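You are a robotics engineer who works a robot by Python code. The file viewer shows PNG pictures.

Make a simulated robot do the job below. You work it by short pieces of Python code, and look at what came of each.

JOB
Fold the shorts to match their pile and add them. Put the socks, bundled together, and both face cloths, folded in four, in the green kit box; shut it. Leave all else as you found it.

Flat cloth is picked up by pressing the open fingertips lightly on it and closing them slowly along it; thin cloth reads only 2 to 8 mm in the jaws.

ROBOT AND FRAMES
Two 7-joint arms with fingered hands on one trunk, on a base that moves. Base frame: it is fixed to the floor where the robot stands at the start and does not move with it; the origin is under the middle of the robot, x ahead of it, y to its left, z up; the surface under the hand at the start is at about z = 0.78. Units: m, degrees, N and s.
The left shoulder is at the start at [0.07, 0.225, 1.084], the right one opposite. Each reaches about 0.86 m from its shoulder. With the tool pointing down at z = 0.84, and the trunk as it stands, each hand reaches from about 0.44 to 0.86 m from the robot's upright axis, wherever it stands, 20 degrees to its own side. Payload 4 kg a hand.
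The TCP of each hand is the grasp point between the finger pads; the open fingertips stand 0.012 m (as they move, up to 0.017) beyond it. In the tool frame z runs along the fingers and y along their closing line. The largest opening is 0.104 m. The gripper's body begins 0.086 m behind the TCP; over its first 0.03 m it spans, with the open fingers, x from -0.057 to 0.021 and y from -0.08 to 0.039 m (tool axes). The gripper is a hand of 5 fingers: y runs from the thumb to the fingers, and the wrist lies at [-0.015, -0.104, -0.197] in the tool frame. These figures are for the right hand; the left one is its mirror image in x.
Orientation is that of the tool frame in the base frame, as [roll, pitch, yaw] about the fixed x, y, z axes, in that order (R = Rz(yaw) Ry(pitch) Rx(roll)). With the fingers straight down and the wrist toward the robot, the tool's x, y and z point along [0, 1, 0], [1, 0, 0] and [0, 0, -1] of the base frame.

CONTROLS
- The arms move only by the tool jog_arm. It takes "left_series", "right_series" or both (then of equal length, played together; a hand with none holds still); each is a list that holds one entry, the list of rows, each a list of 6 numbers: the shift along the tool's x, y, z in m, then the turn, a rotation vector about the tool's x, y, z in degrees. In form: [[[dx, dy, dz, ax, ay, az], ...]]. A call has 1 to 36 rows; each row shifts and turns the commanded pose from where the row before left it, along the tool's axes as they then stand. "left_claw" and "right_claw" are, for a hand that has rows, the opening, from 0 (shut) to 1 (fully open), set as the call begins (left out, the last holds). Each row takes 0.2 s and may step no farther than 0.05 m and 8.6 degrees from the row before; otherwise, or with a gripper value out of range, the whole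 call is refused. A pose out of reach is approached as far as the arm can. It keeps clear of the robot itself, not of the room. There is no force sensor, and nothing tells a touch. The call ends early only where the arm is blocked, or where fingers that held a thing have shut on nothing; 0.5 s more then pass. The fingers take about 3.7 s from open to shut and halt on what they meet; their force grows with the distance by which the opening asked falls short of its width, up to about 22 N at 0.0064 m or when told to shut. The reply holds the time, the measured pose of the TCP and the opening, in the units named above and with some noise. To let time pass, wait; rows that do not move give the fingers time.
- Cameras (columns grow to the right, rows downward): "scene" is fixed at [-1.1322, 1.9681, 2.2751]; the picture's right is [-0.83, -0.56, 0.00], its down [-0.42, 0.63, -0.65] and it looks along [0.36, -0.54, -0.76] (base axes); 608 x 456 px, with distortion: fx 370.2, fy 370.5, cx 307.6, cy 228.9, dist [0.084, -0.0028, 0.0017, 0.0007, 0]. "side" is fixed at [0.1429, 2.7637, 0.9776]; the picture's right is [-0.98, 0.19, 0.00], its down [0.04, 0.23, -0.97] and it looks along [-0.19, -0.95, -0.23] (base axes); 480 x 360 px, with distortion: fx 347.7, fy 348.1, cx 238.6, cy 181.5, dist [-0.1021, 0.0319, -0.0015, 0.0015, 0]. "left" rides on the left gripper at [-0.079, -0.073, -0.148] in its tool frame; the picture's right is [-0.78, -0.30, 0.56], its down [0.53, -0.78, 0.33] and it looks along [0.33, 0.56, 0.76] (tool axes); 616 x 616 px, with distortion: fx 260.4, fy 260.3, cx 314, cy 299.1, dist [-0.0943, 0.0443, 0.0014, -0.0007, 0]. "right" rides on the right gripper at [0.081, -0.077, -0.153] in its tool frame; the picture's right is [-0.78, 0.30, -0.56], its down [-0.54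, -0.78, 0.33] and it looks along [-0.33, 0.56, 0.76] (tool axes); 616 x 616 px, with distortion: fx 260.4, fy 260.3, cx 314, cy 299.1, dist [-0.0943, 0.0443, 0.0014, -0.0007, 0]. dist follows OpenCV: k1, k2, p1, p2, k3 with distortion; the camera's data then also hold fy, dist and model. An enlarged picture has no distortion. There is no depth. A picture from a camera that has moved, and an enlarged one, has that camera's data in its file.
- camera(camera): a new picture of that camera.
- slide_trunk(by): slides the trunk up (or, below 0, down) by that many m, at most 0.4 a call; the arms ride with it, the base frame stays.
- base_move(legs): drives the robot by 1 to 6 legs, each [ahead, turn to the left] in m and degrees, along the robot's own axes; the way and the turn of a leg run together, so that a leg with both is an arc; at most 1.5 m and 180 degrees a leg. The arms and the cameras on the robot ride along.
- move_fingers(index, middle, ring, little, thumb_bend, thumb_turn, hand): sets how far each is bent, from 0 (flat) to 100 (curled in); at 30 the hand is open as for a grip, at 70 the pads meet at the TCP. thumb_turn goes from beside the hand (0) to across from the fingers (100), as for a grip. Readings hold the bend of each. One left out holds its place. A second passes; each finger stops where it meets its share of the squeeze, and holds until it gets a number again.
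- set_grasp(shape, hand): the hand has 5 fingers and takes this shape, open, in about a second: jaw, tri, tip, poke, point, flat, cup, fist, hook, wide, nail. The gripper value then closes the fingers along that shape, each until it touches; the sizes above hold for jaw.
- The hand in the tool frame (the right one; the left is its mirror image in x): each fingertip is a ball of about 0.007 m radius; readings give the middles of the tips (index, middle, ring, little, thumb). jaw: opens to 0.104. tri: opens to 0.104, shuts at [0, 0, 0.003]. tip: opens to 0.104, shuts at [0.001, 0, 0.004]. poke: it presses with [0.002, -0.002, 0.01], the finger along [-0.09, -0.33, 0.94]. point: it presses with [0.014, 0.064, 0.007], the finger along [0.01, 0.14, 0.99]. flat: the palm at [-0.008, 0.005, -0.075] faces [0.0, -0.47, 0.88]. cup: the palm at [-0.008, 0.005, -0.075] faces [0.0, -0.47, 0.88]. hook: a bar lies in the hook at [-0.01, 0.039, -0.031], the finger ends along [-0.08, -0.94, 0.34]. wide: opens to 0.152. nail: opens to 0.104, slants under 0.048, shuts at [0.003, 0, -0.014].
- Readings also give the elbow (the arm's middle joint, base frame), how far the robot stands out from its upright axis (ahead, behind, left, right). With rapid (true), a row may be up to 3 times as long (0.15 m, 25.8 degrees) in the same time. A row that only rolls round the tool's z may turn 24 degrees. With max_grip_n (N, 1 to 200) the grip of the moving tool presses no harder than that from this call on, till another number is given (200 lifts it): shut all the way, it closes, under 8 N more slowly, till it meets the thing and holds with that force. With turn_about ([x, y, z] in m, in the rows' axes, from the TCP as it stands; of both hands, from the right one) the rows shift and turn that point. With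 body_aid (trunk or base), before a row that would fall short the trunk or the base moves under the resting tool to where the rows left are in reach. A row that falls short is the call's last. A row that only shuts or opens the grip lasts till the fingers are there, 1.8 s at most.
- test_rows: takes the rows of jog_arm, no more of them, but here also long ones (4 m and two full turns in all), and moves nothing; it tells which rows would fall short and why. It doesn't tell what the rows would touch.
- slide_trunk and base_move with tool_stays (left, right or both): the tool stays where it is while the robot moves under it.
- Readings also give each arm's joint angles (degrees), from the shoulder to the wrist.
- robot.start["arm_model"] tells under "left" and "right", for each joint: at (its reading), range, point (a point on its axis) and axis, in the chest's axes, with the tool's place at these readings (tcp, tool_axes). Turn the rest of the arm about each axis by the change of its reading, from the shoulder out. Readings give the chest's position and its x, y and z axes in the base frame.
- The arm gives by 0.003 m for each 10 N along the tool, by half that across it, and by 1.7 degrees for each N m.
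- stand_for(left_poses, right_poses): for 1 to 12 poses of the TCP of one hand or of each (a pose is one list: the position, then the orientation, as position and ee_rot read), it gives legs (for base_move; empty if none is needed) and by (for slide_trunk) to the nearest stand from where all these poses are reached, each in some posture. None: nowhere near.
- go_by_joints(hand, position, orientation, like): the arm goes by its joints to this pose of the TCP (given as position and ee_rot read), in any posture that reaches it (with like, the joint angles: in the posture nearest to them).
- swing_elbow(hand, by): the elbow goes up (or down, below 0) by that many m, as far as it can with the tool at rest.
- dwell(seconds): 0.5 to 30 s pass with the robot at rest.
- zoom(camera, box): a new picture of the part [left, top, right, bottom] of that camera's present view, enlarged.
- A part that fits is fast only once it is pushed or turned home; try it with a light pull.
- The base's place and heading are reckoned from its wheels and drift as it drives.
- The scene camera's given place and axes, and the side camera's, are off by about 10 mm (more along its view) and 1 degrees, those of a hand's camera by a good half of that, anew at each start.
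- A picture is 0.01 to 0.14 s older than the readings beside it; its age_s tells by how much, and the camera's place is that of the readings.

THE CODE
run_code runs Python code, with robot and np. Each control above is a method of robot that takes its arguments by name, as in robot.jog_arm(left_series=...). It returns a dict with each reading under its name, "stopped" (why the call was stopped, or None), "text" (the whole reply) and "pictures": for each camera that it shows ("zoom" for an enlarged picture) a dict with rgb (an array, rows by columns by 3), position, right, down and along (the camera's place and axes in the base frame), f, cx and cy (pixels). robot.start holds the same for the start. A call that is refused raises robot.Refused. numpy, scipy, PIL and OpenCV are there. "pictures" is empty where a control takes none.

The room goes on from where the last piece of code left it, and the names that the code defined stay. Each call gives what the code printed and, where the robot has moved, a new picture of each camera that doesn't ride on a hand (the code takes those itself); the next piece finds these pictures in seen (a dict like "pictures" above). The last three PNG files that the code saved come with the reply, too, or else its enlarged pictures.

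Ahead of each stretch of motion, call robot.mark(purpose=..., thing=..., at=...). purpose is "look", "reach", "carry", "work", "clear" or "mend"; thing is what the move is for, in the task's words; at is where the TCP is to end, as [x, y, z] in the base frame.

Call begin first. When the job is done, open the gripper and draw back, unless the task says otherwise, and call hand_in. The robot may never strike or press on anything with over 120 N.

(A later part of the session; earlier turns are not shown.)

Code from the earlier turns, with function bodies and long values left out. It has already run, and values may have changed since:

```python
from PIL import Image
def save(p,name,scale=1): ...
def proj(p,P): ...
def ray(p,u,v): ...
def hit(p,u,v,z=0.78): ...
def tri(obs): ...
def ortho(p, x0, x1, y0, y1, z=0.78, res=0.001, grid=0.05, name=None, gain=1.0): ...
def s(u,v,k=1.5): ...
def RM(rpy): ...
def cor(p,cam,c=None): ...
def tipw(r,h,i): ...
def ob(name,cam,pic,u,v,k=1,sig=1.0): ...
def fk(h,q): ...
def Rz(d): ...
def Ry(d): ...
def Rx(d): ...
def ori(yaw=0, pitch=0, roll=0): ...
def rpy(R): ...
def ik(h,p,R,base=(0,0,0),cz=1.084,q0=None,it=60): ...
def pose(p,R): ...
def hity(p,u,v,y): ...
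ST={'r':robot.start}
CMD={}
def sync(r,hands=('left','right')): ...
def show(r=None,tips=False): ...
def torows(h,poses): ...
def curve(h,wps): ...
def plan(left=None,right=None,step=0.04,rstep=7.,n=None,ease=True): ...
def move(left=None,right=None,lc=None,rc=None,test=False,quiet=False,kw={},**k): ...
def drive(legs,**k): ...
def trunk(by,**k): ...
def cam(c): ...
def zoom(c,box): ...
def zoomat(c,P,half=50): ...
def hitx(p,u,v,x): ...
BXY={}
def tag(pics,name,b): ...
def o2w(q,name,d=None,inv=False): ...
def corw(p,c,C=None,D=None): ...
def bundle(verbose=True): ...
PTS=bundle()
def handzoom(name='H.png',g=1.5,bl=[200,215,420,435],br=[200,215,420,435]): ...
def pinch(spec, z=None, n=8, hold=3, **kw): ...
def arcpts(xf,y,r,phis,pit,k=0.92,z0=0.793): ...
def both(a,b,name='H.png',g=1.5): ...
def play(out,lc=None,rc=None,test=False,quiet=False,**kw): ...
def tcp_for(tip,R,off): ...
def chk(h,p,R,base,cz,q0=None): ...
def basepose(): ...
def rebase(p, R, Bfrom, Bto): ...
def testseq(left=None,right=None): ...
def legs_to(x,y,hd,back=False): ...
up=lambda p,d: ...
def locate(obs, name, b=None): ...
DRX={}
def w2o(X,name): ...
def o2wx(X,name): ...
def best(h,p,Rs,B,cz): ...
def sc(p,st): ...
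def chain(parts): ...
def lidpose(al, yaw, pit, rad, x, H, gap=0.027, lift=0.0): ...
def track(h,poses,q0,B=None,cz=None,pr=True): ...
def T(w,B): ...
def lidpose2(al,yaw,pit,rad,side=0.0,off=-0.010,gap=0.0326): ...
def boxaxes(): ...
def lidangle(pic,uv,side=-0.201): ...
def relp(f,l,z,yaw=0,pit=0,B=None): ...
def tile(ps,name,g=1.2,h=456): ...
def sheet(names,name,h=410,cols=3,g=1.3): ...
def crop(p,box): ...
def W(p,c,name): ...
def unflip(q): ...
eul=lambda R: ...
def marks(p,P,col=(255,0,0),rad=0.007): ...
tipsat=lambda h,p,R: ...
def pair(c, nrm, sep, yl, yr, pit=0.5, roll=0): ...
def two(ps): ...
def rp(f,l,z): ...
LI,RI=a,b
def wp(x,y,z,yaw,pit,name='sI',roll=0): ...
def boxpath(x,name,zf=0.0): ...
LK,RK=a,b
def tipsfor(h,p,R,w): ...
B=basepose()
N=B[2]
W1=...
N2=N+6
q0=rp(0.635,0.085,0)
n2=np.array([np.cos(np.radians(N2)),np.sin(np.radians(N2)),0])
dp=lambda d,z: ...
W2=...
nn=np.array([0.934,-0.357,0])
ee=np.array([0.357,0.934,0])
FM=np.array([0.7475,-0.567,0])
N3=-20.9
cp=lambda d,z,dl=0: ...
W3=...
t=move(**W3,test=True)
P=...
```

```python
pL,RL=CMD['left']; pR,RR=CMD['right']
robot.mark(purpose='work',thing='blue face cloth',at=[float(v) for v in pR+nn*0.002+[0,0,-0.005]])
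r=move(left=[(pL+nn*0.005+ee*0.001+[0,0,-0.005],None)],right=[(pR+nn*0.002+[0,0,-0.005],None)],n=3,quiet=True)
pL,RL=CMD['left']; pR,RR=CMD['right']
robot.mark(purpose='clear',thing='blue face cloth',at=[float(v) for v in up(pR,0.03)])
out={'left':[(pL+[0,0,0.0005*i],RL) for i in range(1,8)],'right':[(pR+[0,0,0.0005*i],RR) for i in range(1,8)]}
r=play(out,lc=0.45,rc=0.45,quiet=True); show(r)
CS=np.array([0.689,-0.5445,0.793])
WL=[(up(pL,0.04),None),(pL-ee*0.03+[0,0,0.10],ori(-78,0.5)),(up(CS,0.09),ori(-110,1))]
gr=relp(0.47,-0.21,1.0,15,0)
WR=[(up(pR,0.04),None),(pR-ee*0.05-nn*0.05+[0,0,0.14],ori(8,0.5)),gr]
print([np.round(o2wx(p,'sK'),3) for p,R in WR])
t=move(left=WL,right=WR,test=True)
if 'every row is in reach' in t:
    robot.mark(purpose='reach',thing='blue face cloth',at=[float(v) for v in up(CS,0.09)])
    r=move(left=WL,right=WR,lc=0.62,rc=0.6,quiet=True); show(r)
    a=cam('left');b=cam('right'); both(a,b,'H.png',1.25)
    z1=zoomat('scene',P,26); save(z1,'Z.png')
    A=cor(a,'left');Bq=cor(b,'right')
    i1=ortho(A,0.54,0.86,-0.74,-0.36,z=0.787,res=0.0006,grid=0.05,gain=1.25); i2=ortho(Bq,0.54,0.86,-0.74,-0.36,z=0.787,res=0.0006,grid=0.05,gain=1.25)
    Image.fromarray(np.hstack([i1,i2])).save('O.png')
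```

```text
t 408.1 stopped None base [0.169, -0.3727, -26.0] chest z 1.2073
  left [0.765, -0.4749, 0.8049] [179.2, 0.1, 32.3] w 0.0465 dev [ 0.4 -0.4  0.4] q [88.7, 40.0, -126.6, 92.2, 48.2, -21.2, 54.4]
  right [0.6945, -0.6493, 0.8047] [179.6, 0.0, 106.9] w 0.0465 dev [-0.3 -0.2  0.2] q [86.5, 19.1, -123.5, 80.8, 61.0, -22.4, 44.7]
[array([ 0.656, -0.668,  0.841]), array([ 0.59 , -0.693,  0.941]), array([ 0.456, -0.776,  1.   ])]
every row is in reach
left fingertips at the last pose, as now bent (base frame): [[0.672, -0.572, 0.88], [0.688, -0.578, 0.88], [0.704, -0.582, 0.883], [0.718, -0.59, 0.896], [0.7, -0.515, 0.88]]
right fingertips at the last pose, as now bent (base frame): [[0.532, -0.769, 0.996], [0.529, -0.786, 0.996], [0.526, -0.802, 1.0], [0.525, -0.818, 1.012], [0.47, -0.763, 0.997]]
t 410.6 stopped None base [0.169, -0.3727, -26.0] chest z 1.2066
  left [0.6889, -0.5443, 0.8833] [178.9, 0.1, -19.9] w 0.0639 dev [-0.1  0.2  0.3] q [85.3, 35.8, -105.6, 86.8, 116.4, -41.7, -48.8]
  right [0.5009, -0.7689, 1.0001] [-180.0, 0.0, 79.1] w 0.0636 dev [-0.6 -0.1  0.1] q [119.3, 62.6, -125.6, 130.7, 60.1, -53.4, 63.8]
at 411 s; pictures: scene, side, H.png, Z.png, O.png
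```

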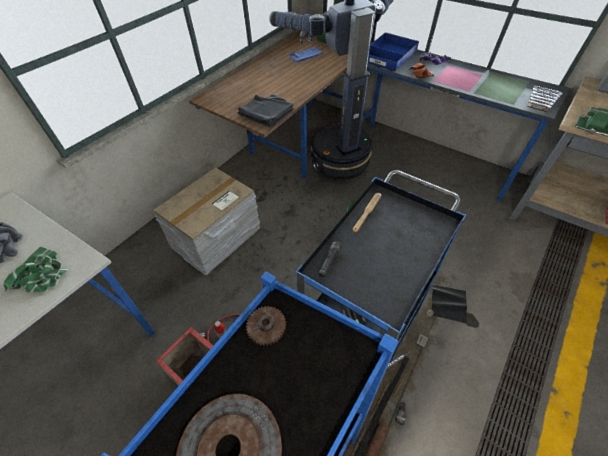

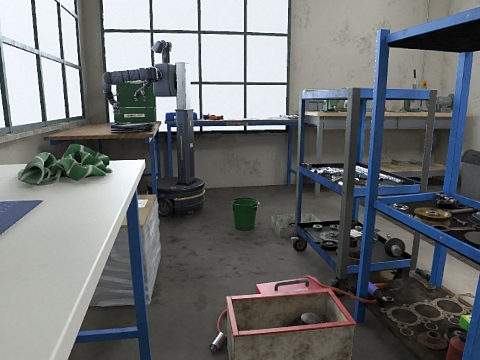

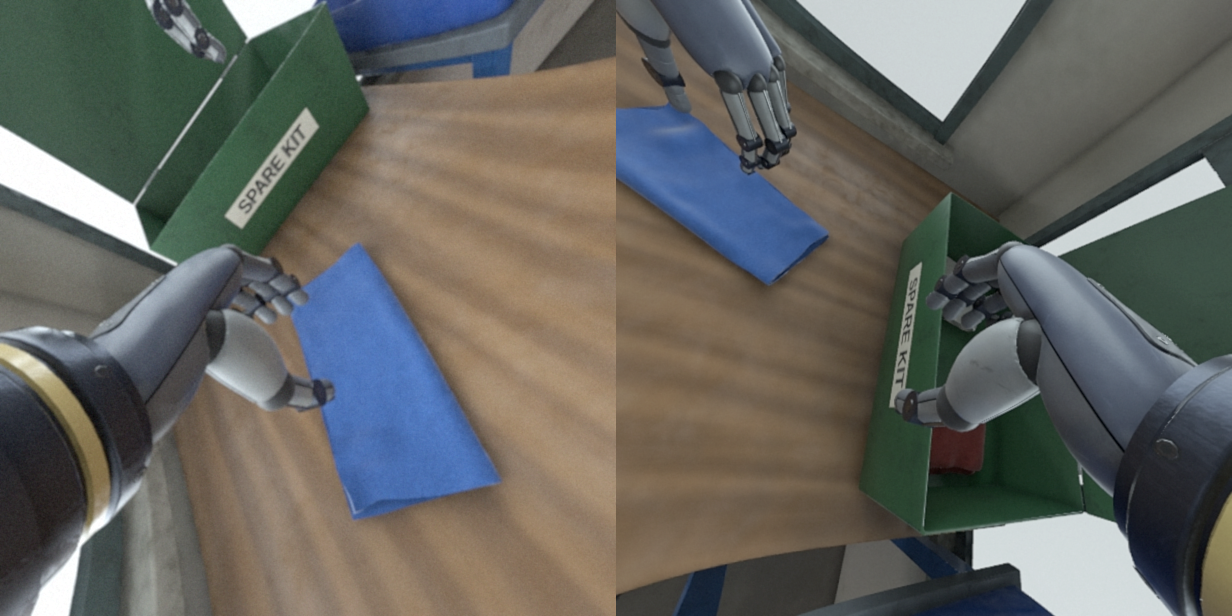

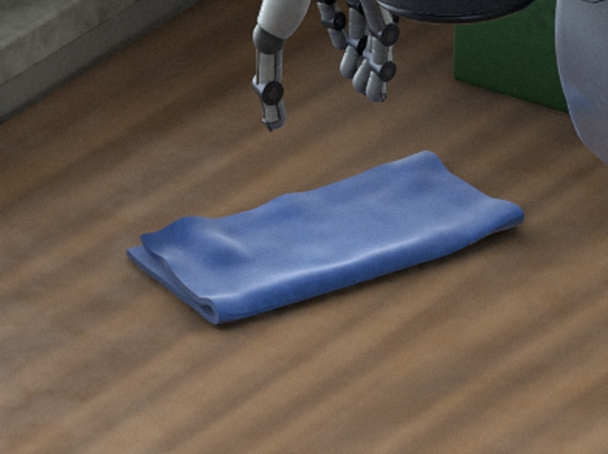

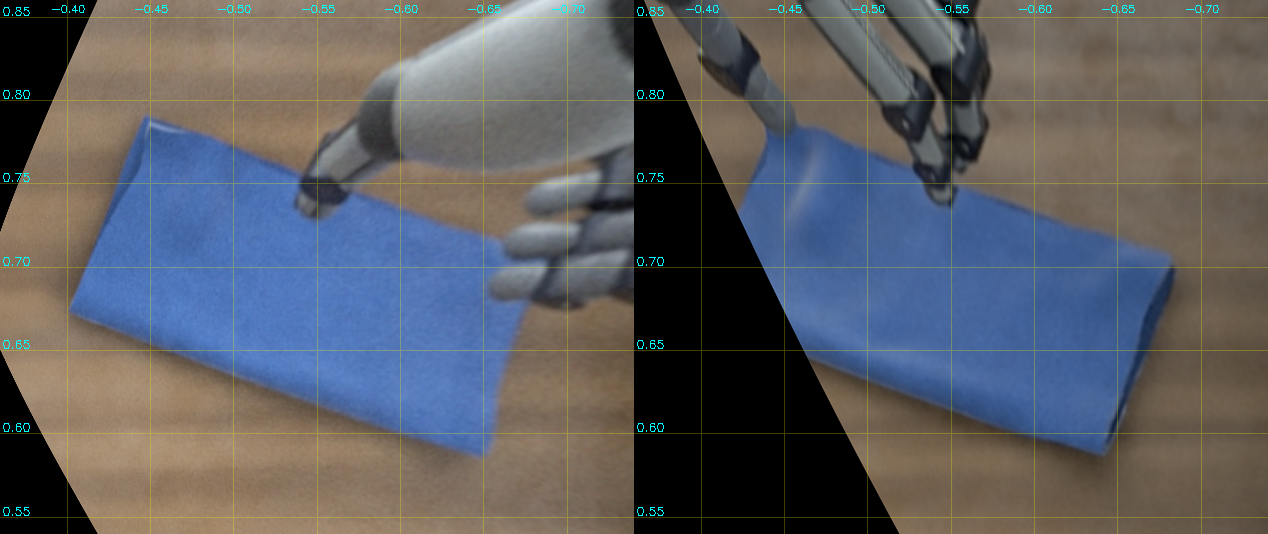

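```python
CS=np.array([0.688,-0.5445,0.7905]); RS=ori(-109.8,1)
robot.mark(purpose='reach',thing='blue face cloth',at=[float(v) for v in CS])
r=move(left=[(up(CS,0.025),RS),(CS,RS)],step=0.018,lc=0.66,quiet=True); show(r)
dz=r['left_position'][2]-CS[2]
if dz<0.003:
    CS[2]-=0.004-dz; r=move(left=[(CS.copy(),RS)],n=2,quiet=True); show(r)
robot.mark(purpose='work',thing='blue face cloth',at=[float(v) for v in CS])
r=pinch({'left':0},n=3,hold=1); show(r,tips=True)
a=cam('left');b=cam('right'); both(a,b,'H.png',1.25)
z1=zoomat('scene',P,26); save(z1,'Z.png')
```

```text
t 412.3 stopped None base [0.169, -0.3727, -26.0] chest z 1.2056
  left [0.6879, -0.5458, 0.7955] [178.8, -0.1, -19.8] w 0.0675 dev [-0.1 -1.3  5. ] q [74.7, 31.9, -105.0, 78.1, 115.9, -37.1, -56.8]
  right [0.4999, -0.7685, 1.0005] [179.8, 0.0, 79.1] w 0.0636 dev [-1.6  0.3  0.5] q [119.3, 62.8, -125.5, 130.7, 60.1, -53.4, 63.8]
t 416.3 stopped None base [0.169, -0.3727, -26.0] chest z 1.2054
  left [0.6881, -0.546, 0.7955] [178.9, -0.2, -19.9] w 0.0033 dev [ 0.1 -1.5  5. ] q [74.8, 31.8, -105.1, 78.2, 115.7, -37.0, -56.7]
     [72.0, 72.0, 72.0, 47.0, 58.0, 100.0] [[-0.0063, -0.0004, 0.0029], [0.0121, -0.0008, 0.0026], [0.0275, 0.0002, 0.0008], [0.0422, 0.0389, -0.0123], [0.0016, -0.022, 0.0021]]
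  right [0.5001, -0.7685, 1.0005] [179.8, 0.0, 79.1] w 0.0636 dev [-1.4  0.3  0.5] q [119.4, 62.8, -125.5, 130.7, 60.2, -53.4, 63.8]
     [46.0, 46.0, 46.0, 46.0, 45.0, 100.0] [[0.0067, 0.0377, 0.0035], [-0.0108, 0.0386, 0.0046], [-0.0285, 0.0388, 0.0001], [-0.0433, 0.0412, -0.0115], [-0.0004, -0.0402, 0.0037]]
at 416 s; pictures: scene, side, H.png, Z.png
```

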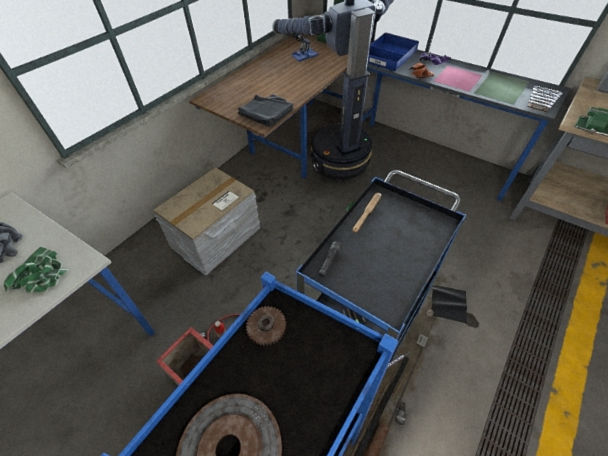

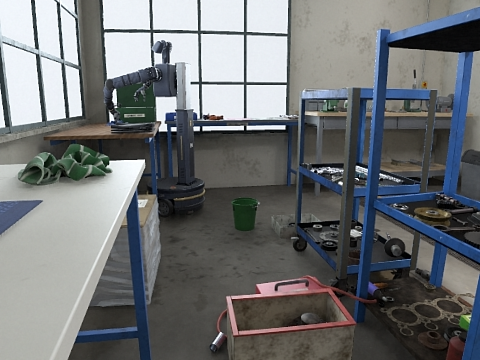

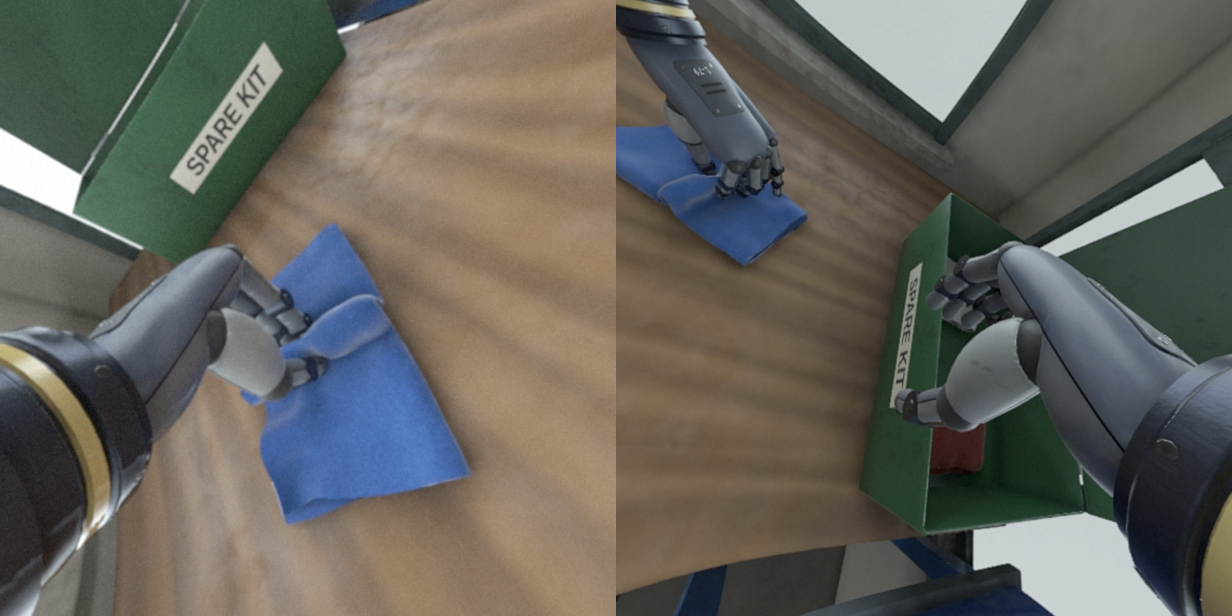

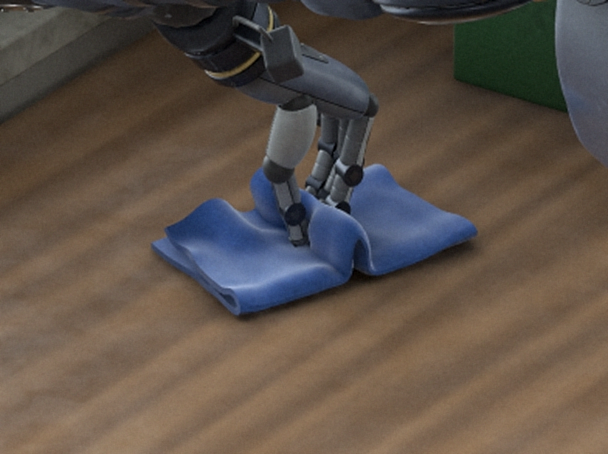

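```python
gl=relp(0.572,0.235,1.075,-18,0)
WL=[(up(CS,0.05),RS),(up(CS,0.13)+[0.005,0.005,0],ori(-104,1)),(up(CS,0.22)+[0.045,0.06,0],ori(-75,0)),gl]
t=move(left=WL,test=True)
if 'every row is in reach' in t:
    robot.mark(purpose='carry',thing='blue face cloth',at=[float(v) for v in gl[0]])
    r=move(left=WL,step=0.028,rstep=6,quiet=True); show(r,tips=True)
    a=cam('left'); save(a,'H.png')
    P=o2wx(gl[0],'sK')-[0,0,0.05]
    z1=zoomat('scene',P,28); z2=zoomat('side',P,28); tile([z1,z2],'Z.png',1.4)
```

```text
every row is in reach
left fingertips at the last pose, as now bent (base frame): [[0.782, -0.417, 1.072], [0.794, -0.404, 1.072], [0.805, -0.394, 1.075], [0.845, -0.409, 1.087], [0.772, -0.397, 1.073]]
t 420.2 stopped None base [0.169, -0.3727, -26.0] chest z 1.2051
  left [0.7866, -0.4127, 1.0749] [179.9, -0.2, 46.2] w 0.0009 dev [-0.4  0.2 -0.1] q [125.1, 54.6, -123.5, 106.8, 86.3, -49.3, 36.5]
     [71.0, 72.0, 72.0, 48.0, 58.0, 100.0] [[-0.0063, -0.0004, 0.0029], [0.0127, 0.0003, 0.0045], [0.0271, -0.0008, 0.0014], [0.0424, 0.0388, -0.012], [0.0043, -0.0212, 0.0016]]
  right [0.5011, -0.769, 0.9999] [179.9, -0.1, 79.1] w 0.0636 dev [-0.4 -0.2 -0.1] q [119.4, 62.8, -125.5, 130.7, 60.3, -53.4, 63.7]
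     [46.0, 46.0, 46.0, 46.0, 45.0, 100.0] [[0.0067, 0.0377, 0.0035], [-0.0108, 0.0386, 0.0046], [-0.0285, 0.0388, 0.0001], [-0.0433, 0.0412, -0.0115], [-0.0004, -0.0402, 0.0037]]
at 421 s; pictures: scene, side, H.png, Z.png
```

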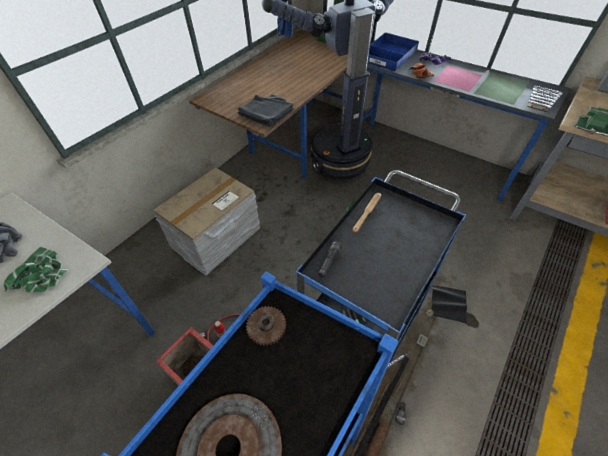

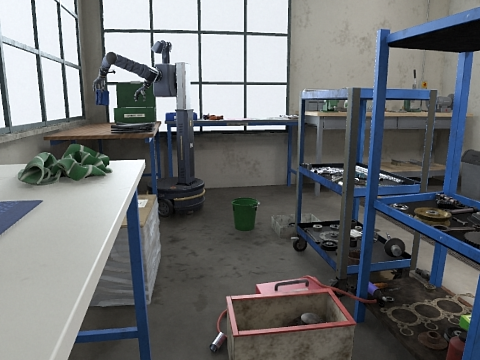

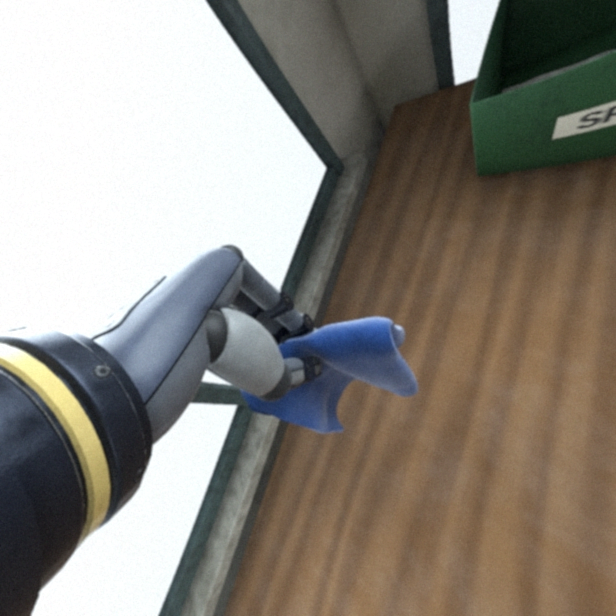

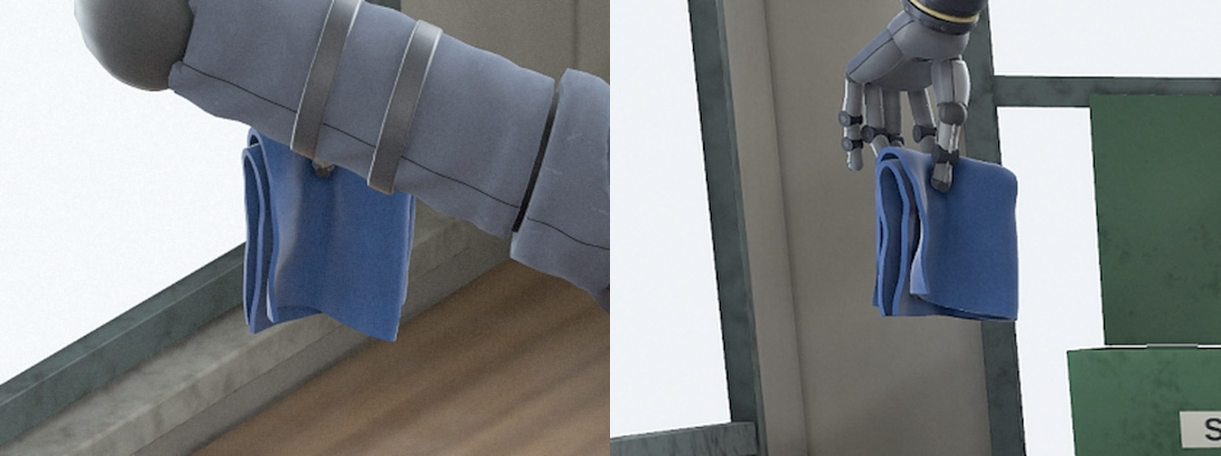

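```python
robot.mark(purpose='carry',thing='blue face cloth',at=[float(v) for v in w2o([0.50,-0.875,1.075],'sK')])
r=drive([[0,-49.5]])
a=cam('left');b=cam('right'); both(a,b,'H.png',1.4); LM,RMp=a,b
DRX['sM']=DRX['sK'].copy(); BXY['sM']=BXY['sK']
print({k:np.round(proj(W(LM,'left','sM'),PTS[k])) for k in ('boxTFR','boxTBR','boxTFL','boxBFR')})
print({k:np.round(proj(W(RMp,'right','sM'),PTS[k])) for k in ('boxTFR','boxTBR','boxBFR')})
```

```text
t 424.1 stopped None base [0.1703, -0.3729, -75.3] chest z 1.2051
  left [0.545, -0.8647, 1.0746] [-180.0, -0.3, -3.0] w 0.0009 dev [0. 0. 0.] q [125.0, 54.5, -123.4, 106.7, 86.3, -49.4, 36.4]
  right [0.0889, -0.8815, 0.9997] [179.9, 0.0, 30.0] w 0.0636 dev [0. 0. 0.] q [119.3, 62.8, -125.4, 130.8, 60.1, -53.4, 63.8]
{'boxTFR': array([541., 302.]), 'boxTBR': array([395., 187.]), 'boxTFL': array([256., 479.]), 'boxBFR': array([521., 337.])}
{'boxTFR': array([30., 87.]), 'boxTBR': array([264., 106.]), 'boxBFR': array([ 77., 207.])}
at 425 s; pictures: scene, side, H.png
```

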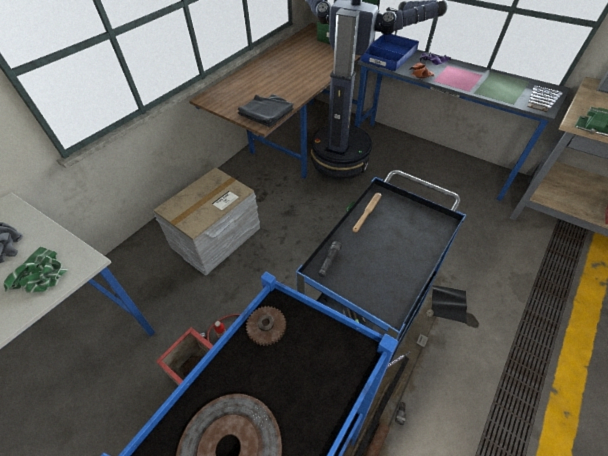

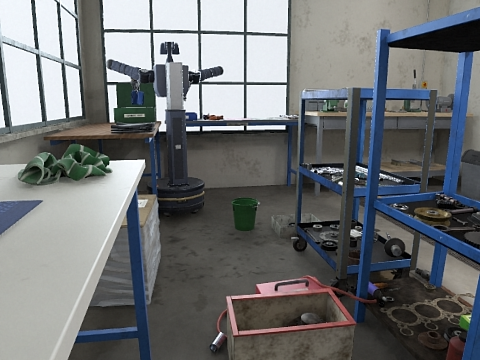

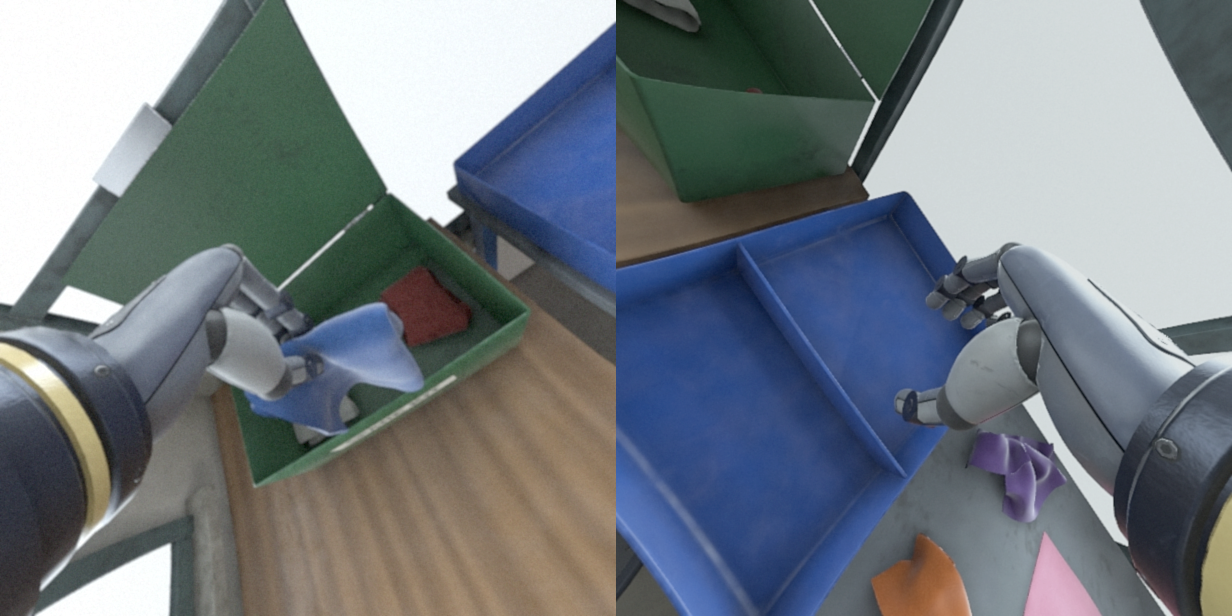

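```python
d=locate([('left',LM,529,313,PTS['boxTFR']),('left',LM,387,193,PTS['boxTBR']),('left',LM,255,488,PTS['boxTFL']),('left',LM,518,347,PTS['boxBFR']),('right',RMp,259,100,PTS['boxTBR']),('right',RMp,66,202,PTS['boxBFR']),('right',RMp,18,76,PTS['boxTFR'])],'sM')
print(o2wx(CMD['left'][0],'sM'))
WL=boxpath(0.514,'sM'); WL[0]=wp(0.505,-0.893,1.05,-90,0,'sM')
out=chain([dict(left=WL[:3],step=0.03),dict(left=WL[3:],step=0.018)])
t=play(out,test=True)
if 'every row is in reach' in t:
    robot.mark(purpose='carry',thing='blue face cloth',at=[float(v) for v in WL[-1][0]])
    r=play(out,quiet=True); show(r,tips=True)
    a=cam('left'); Image.fromarray((255*(a['rgb']/255.)**(1/1.4)).astype('uint8')).resize((924,924),Image.LANCZOS).save('H.png')
```

```text
drift [-0.0207  0.0137] -4.510940844836144 res [ 5.  -4.7  2.  -0.2 -1.7  0.2 -1.6 -6.3 -0.4 -1.2  5.3  0.  -0.6 -0.7]
[ 0.4846 -0.8788  1.0746]
every row is in reach
left fingertips at the last pose, as now bent (base frame): [[0.576, -0.967, 0.822], [0.595, -0.966, 0.82], [0.609, -0.966, 0.823], [0.628, -1.004, 0.826], [0.581, -0.948, 0.827]]
t 429.3 stopped None base [0.1703, -0.3729, -75.3] chest z 1.2042
  left [0.5823, -0.9672, 0.8236] [-164.8, 0.0, 4.6] w 0.0006 dev [-0.3  0.  -0.4] q [84.6, 28.4, -114.7, 54.2, 95.5, -44.1, 18.0]
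     [71.0, 72.0, 72.0, 48.0, 59.0, 100.0] [[-0.0063, -0.0004, 0.0029], [0.0135, -0.001, 0.0036], [0.0271, -0.0008, 0.0014], [0.0424, 0.0388, -0.012], [0.0011, -0.0215, 0.0026]]
  right [0.0884, -0.8817, 0.9996] [179.9, -0.1, 30.0] w 0.0636 dev [-0.5 -0.2 -0.1] q [119.5, 62.8, -125.4, 130.8, 60.3, -53.5, 63.7]
     [46.0, 46.0, 46.0, 46.0, 45.0, 100.0] [[0.0067, 0.0377, 0.0035], [-0.0108, 0.0386, 0.0046], [-0.0285, 0.0388, 0.0001], [-0.0433, 0.0412, -0.0115], [-0.0004, -0.0402, 0.0037]]
at 429 s; pictures: scene, side, H.png
```

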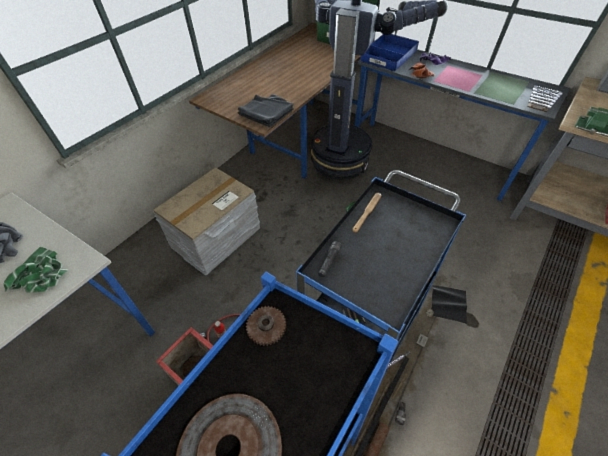

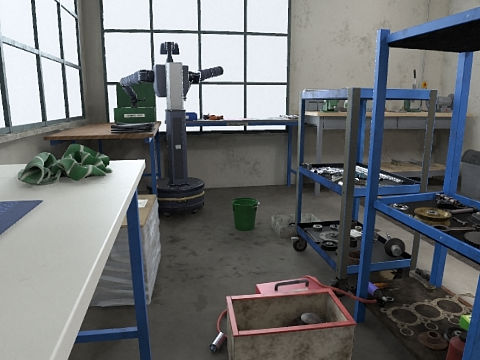

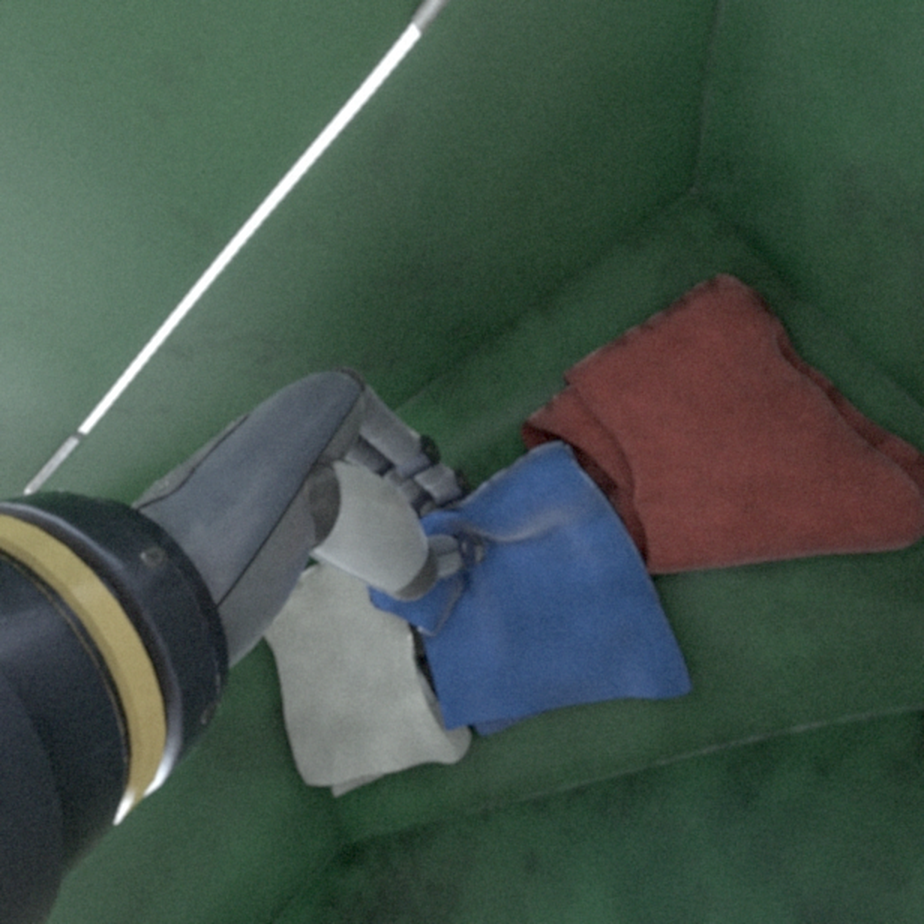

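```python
x=0.514
W_a=[wp(x,-0.991,0.830,-90,-14,'sM')]
W_b=[wp(x,-0.999,0.855,-90,-10,'sM'),wp(x,-0.996,0.90,-90,-4,'sM'),wp(x+0.02,-0.97,0.97,-90,0,'sM')]
out=chain([dict(left=W_a,n=7),dict(left=W_b,step=0.022)])
t=play(out,test=True)
if 'every row is in reach' in t:
    robot.mark(purpose='clear',thing='blue face cloth',at=[float(v) for v in W_b[-1][0]])
    r=play(out,lc=0.42,quiet=True); show(r,tips=True)
    a=cam('left'); LN=a; Image.fromarray((255*(a['rgb']/255.)**(1/1.4)).astype('uint8')).resize((924,924),Image.LANCZOS).save('H.png')
    ortho(W(a,'left','sM'),0.30,0.76,-1.12,-0.80,z=0.80,res=0.0007,grid=0.05,gain=1.5,name='O.png')
    z1=zoom('left',[260,280,560,580]); Image.fromarray((255*(z1['rgb']/255.)**(1/1.5)).astype('uint8')).resize((924,924),Image.LANCZOS).save('Z.png')
```

```text
every row is in reach
left fingertips at the last pose, as now bent (base frame): [[0.595, -0.952, 0.967], [0.614, -0.95, 0.966], [0.628, -0.95, 0.969], [0.647, -0.987, 0.982], [0.601, -0.931, 0.967]]
t 433.0 stopped None base [0.1703, -0.3729, -75.3] chest z 1.2048
  left [0.6015, -0.9524, 0.9702] [179.9, 0.1, 4.5] w 0.0435 dev [ 0.  -0.7  0.2] q [104.5, 45.2, -119.7, 82.9, 81.8, -39.5, 35.1]
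     [54.0, 53.0, 54.0, 53.0, 54.0, 100.0] [[-0.0056, 0.0283, 0.003], [0.0104, 0.0295, 0.0041], [0.0267, 0.0287, 0.0006], [0.0434, 0.032, -0.0122], [0.0002, -0.03, 0.0029]]
  right [0.0885, -0.8818, 0.9995] [179.9, -0.1, 30.0] w 0.0636 dev [-0.4 -0.3 -0.2] q [119.4, 62.8, -125.4, 130.8, 60.2, -53.5, 63.7]
     [46.0, 46.0, 46.0, 46.0, 45.0, 100.0] [[0.0067, 0.0377, 0.0035], [-0.0108, 0.0386, 0.0046], [-0.0285, 0.0388, 0.0001], [-0.0433, 0.0412, -0.0115], [-0.0004, -0.0402, 0.0037]]
at 433 s; pictures: scene, side, H.png, O.png, Z.png
```

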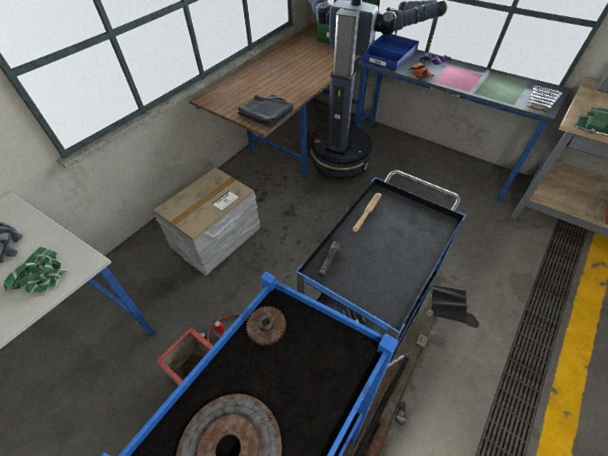

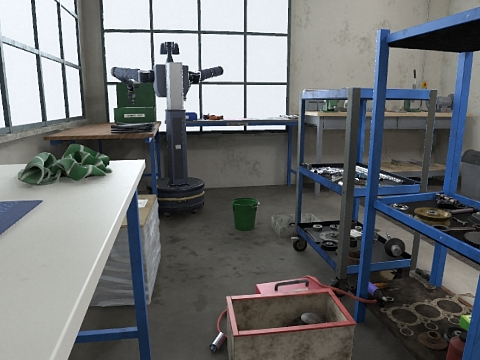

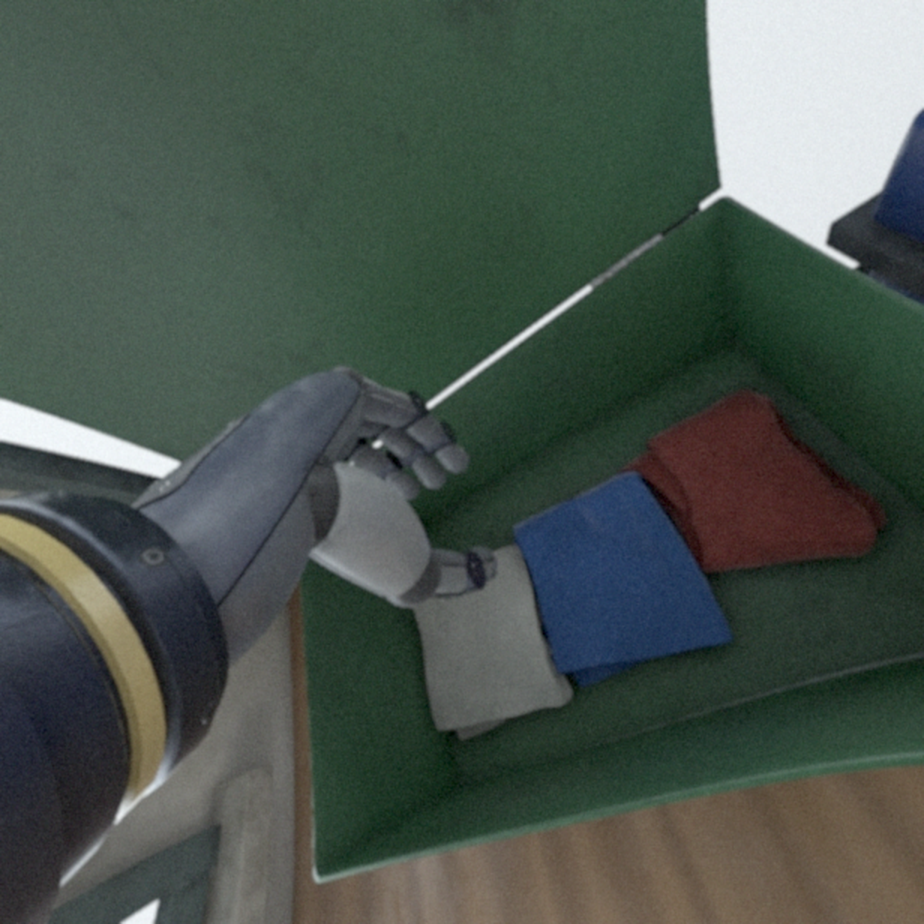

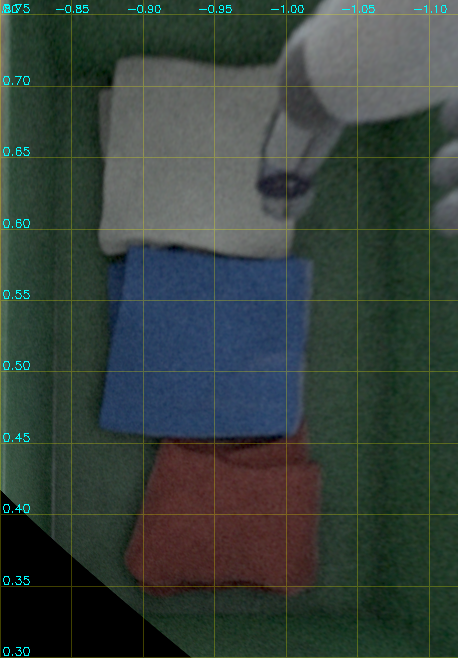

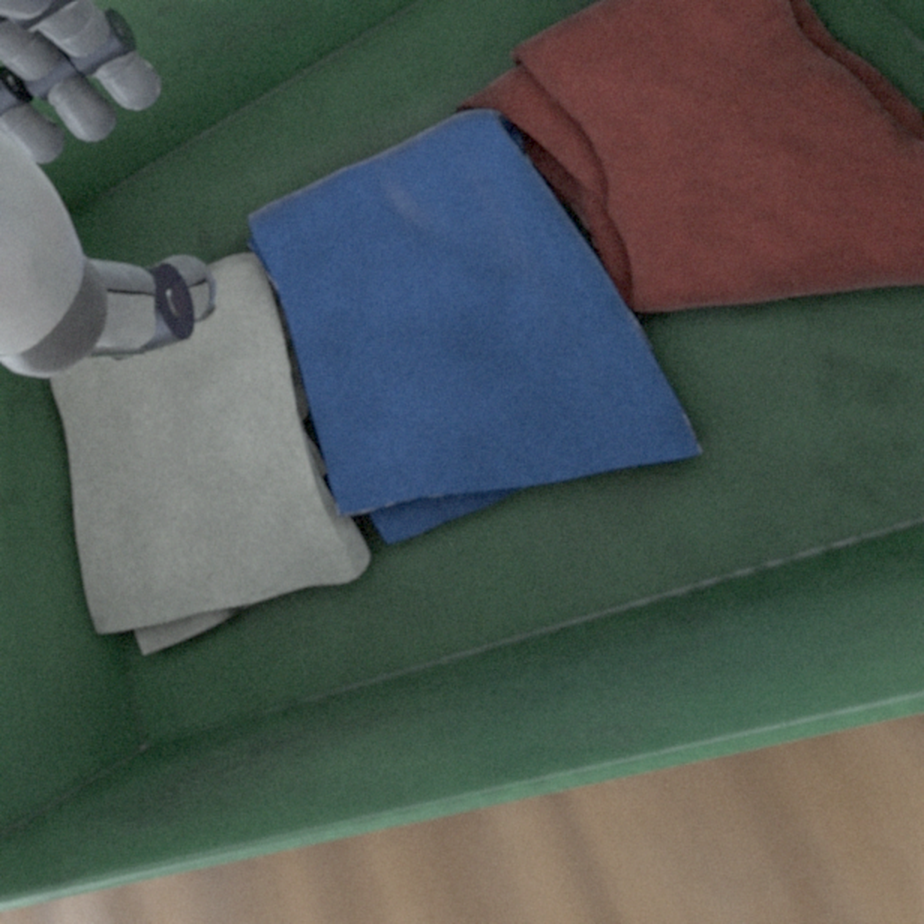

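```python
BOX=dict(H=w2o(np.array([0.524,-1.077,0.930]),'sM'),yaw=90-np.degrees(DRX['sM'][2])); print(BOX)
Lm=W(LM,'left','sM'); Li=W(LI,'left','sI'); Rk=W(RK,'right','sK'); Rm=W(RMp,'right','sM'); Ri=W(RI,'right','sI')
def onx(p,u,v,x): 
    d=ray(p,u,v); o=np.asarray(p['position']); return o+d*(x-o[0])/d[0]
print('tab tips',tri([(Lm,147,103),(Li,175,54)]),tri([(Lm,94,179),(Li,121,132)]))
print('lid corner',onx(Lm,66,286,0.724),onx(Li,88,240,0.724), 'near corner',onx(Rm,330,0,0.323))
def up2(p,box,k=4,g=1.6):
    im=Image.fromarray(np.asarray(p['rgb']).astype('uint8')).crop(box).resize(((box[2]-box[0])*k,(box[3]-box[1])*k),Image.LANCZOS)
    return dict(rgb=(255*(np.asarray(im)/255.)**(1/g)).astype('uint8'))
z1=zoom('right',[200,0,400,200]); z2=zoomat('side',[0.5,-1.11,1.17],30); z3=zoomat('scene',[0.5,-1.11,1.1],35)
tile([z1,up2(LM,[0,0,300,330],2),z2,up2(RK,[476,90,616,230])],'Z.png',1.2,h=560)
```

```text
{'H': array([ 0.5999, -1.0592,  0.93  ]), 'yaw': np.float64(94.51094084483614)}
tab tips (array([ 0.4748, -1.1426,  1.2011]), [0.3620298981713881, 0.38615212588104453]) (array([ 0.5783, -1.1385,  1.202 ]), [0.010491570677577064, 0.010388251648926797])
lid corner [ 0.724  -1.1166  1.1693] [ 0.724  -1.1145  1.1706] near corner [ 0.323  -1.1246  1.0542]
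at 433 s; pictures: Z.png
```

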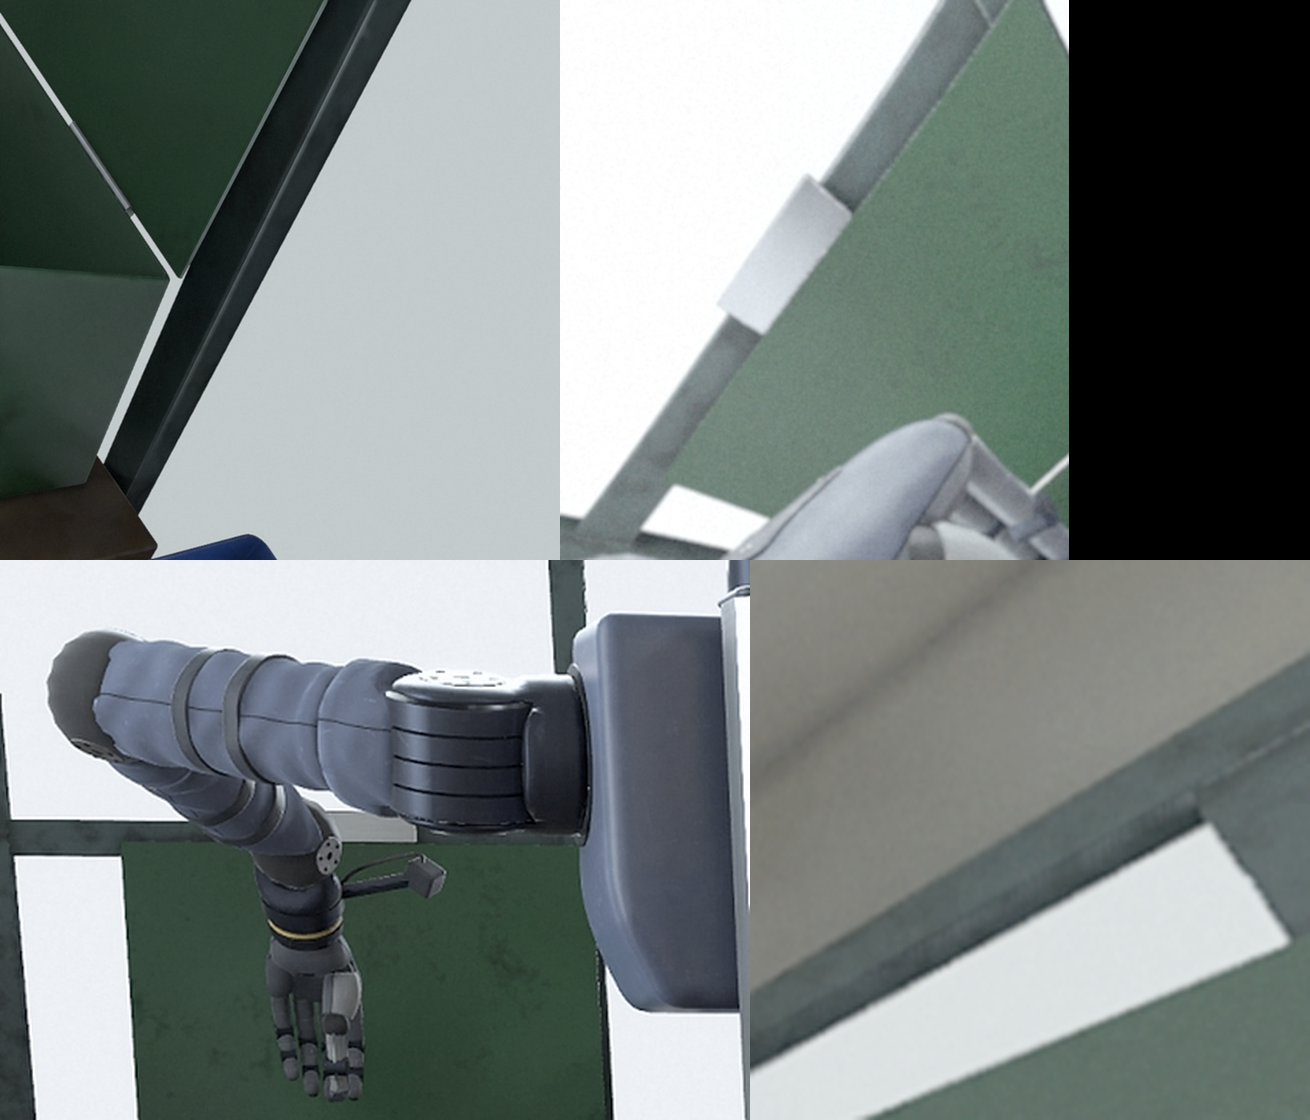

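```python
def ony(p,u,v,y): 
    d=ray(p,u,v); o=np.asarray(p['position']); return o+d*(y-o[1])/d[1]
sd=cor(z2,'side'); k=z2['rgb'].shape[0]/560
for nm,(u,v) in dict(barL=(551,40),barR=(584,40),lidTL=(122,282),tabTR=(416,252),tabBR=(416,282),hbarT=(60,260),hbarB=(60,294),lidR=(598,420),barR2=(606,420)).items():
    print(nm,ony(sd,u*k,v*k,-1.17 if 'bar' in nm else -1.12))
zr=W(z1,'right','sM'); k=616/560
xl=ony(sd,551*456/560,40*456/560,-1.17)[0]; xr=ony(sd,584*456/560,40*456/560,-1.17)[0]
print('front +x edge',onx(zr,150*k,345*k,xl),onx(zr,110*k,440*k,xl))
print('front -x edge',onx(zr,372*k,0,xr),onx(zr,200*k,330*k,xr))
print('back -x edge',onx(zr,411*k,0,xr),onx(zr,140*k,510*k,xr))
print('lid edge',onx(zr,325*k,0,0.323),onx(zr,180*k,277*k,0.323),onx(zr,168*k,277*k,0.323))
print(onx(Lm,147,103,0.474),onx(Lm,94,179,0.575),onx(Li,121,132,0.575))
```

```text
barL [ 0.3554 -1.17    1.3841]
barR [ 0.3269 -1.17    1.3846]
lidTL [ 0.727  -1.12    1.1732]
tabTR [ 0.4784 -1.12    1.2001]
tabBR [ 0.4801 -1.12    1.1748]
hbarT [ 0.7849 -1.17    1.194 ]
hbarB [ 0.7873 -1.17    1.1653]
lidR [ 0.331  -1.12    1.0573]
barR2 [ 0.3264 -1.17    1.0583]
front +x edge [ 0.2252 -0.9622  0.9858] [ 0.2252 -0.962   0.9411]
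front -x edge [ 0.1885 -0.937   1.1043] [ 0.1885 -0.9324  1.0278]
back -x edge [ 0.1885 -0.949   1.1071] [ 0.1885 -0.9462  0.9487]
lid edge [ 0.323  -1.103   1.0486] [ 0.323  -1.0871  0.9274] [ 0.323  -1.0787  0.927 ]
[ 0.474  -1.1383  1.2012] [ 0.575  -1.1314  1.2026] [ 0.575  -1.1296  1.2027]
at 433 s; pictures: none, as the robot has not moved
```

```python
xl,xr=0.3504,0.3219
print('front +x edge',onx(zr,150*k,345*k,xl),onx(zr,110*k,440*k,xl))
print('front -x edge',onx(zr,372*k,0,xr),onx(zr,200*k,330*k,xr))
print('back -x edge',onx(zr,411*k,0,xr),onx(zr,140*k,510*k,xr))
save(dict(rgb=(255*(z1['rgb']/255.)**(1/2.0))),'Z.png',1.5)
for al in (99,90,60,30,0):
    for pit in (25,40,55):
        p,R=lidpose2(al,-84,pit,0.257,0,off=-0.011); print(al,pit,np.round(o2wx(p,'sM'),3),chk('left',p,R,basepose(),1.205,np.array(ST['r']['left_joint angles'])))
```

```text
front +x edge [ 0.3504 -1.1206  0.8577] [ 0.3504 -1.1203  0.778 ]
front -x edge [ 0.3219 -1.1291  1.0556] [ 0.3219 -1.1194  0.8962]
back -x edge [ 0.3219 -1.154   1.0616] [ 0.3219 -1.1482  0.7312]
99 25 [ 0.525 -1.135  1.202] l e0.000 m 46 [ 98  27 -79  48  71 -45  16]
99 40 [ 0.525 -1.129  1.209] l e0.000 m 59 [ 95  36 -82  65  50 -31  40]
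99 55 [ 0.524 -1.123  1.214] l e0.000 m 64 [ 86  41 -77  74  11 -25  71]
90 25 [ 0.525 -1.094  1.203] l e0.000 m 59 [ 99  36 -81  64  67 -48  26]
90 40 [ 0.525 -1.089  1.21 ] l e0.000 m 65 [ 95  44 -82  78  45 -35  47]
90 55 [ 0.524 -1.082  1.215] l e0.000 m 58 [ 86  48 -77  86  10 -29  74]
60 25 [ 0.525 -0.967  1.164] l e0.000 m 43 [ 97  58 -83 101  57 -52  45]
60 40 [ 0.525 -0.962  1.17 ] l e0.000 m 34 [ 92  64 -83 110  33 -42  63]
60 55 [ 0.524 -0.955  1.175] l e0.000 m 29 [ 80  68 -78 115  -1 -38  87]
30 25 [ 0.525 -0.877  1.065] l e0.000 m 22 [ 85  74 -85 122  39 -47  60]
30 40 [ 0.525 -0.872  1.072] l e0.000 m 16 [ 75  78 -84 128   7 -41  82]
30 55 [ 0.524 -0.865  1.077] l e0.000 m 15 [ 61  80 -80 129 -31 -43 109]
0 25 [ 0.525 -0.848  0.935] l e0.000 m 22 [ 62  74 -85 122   8 -40  79]
0 40 [ 0.525 -0.843  0.942] l e0.000 m 21 [ 48  76 -80 123 -30 -41 106]
0 55 [ 0.524 -0.836  0.947] l e0.000 m 24 [ 36  74 -77 120 -61 -50 127]
at 433 s; pictures: Z.png
```

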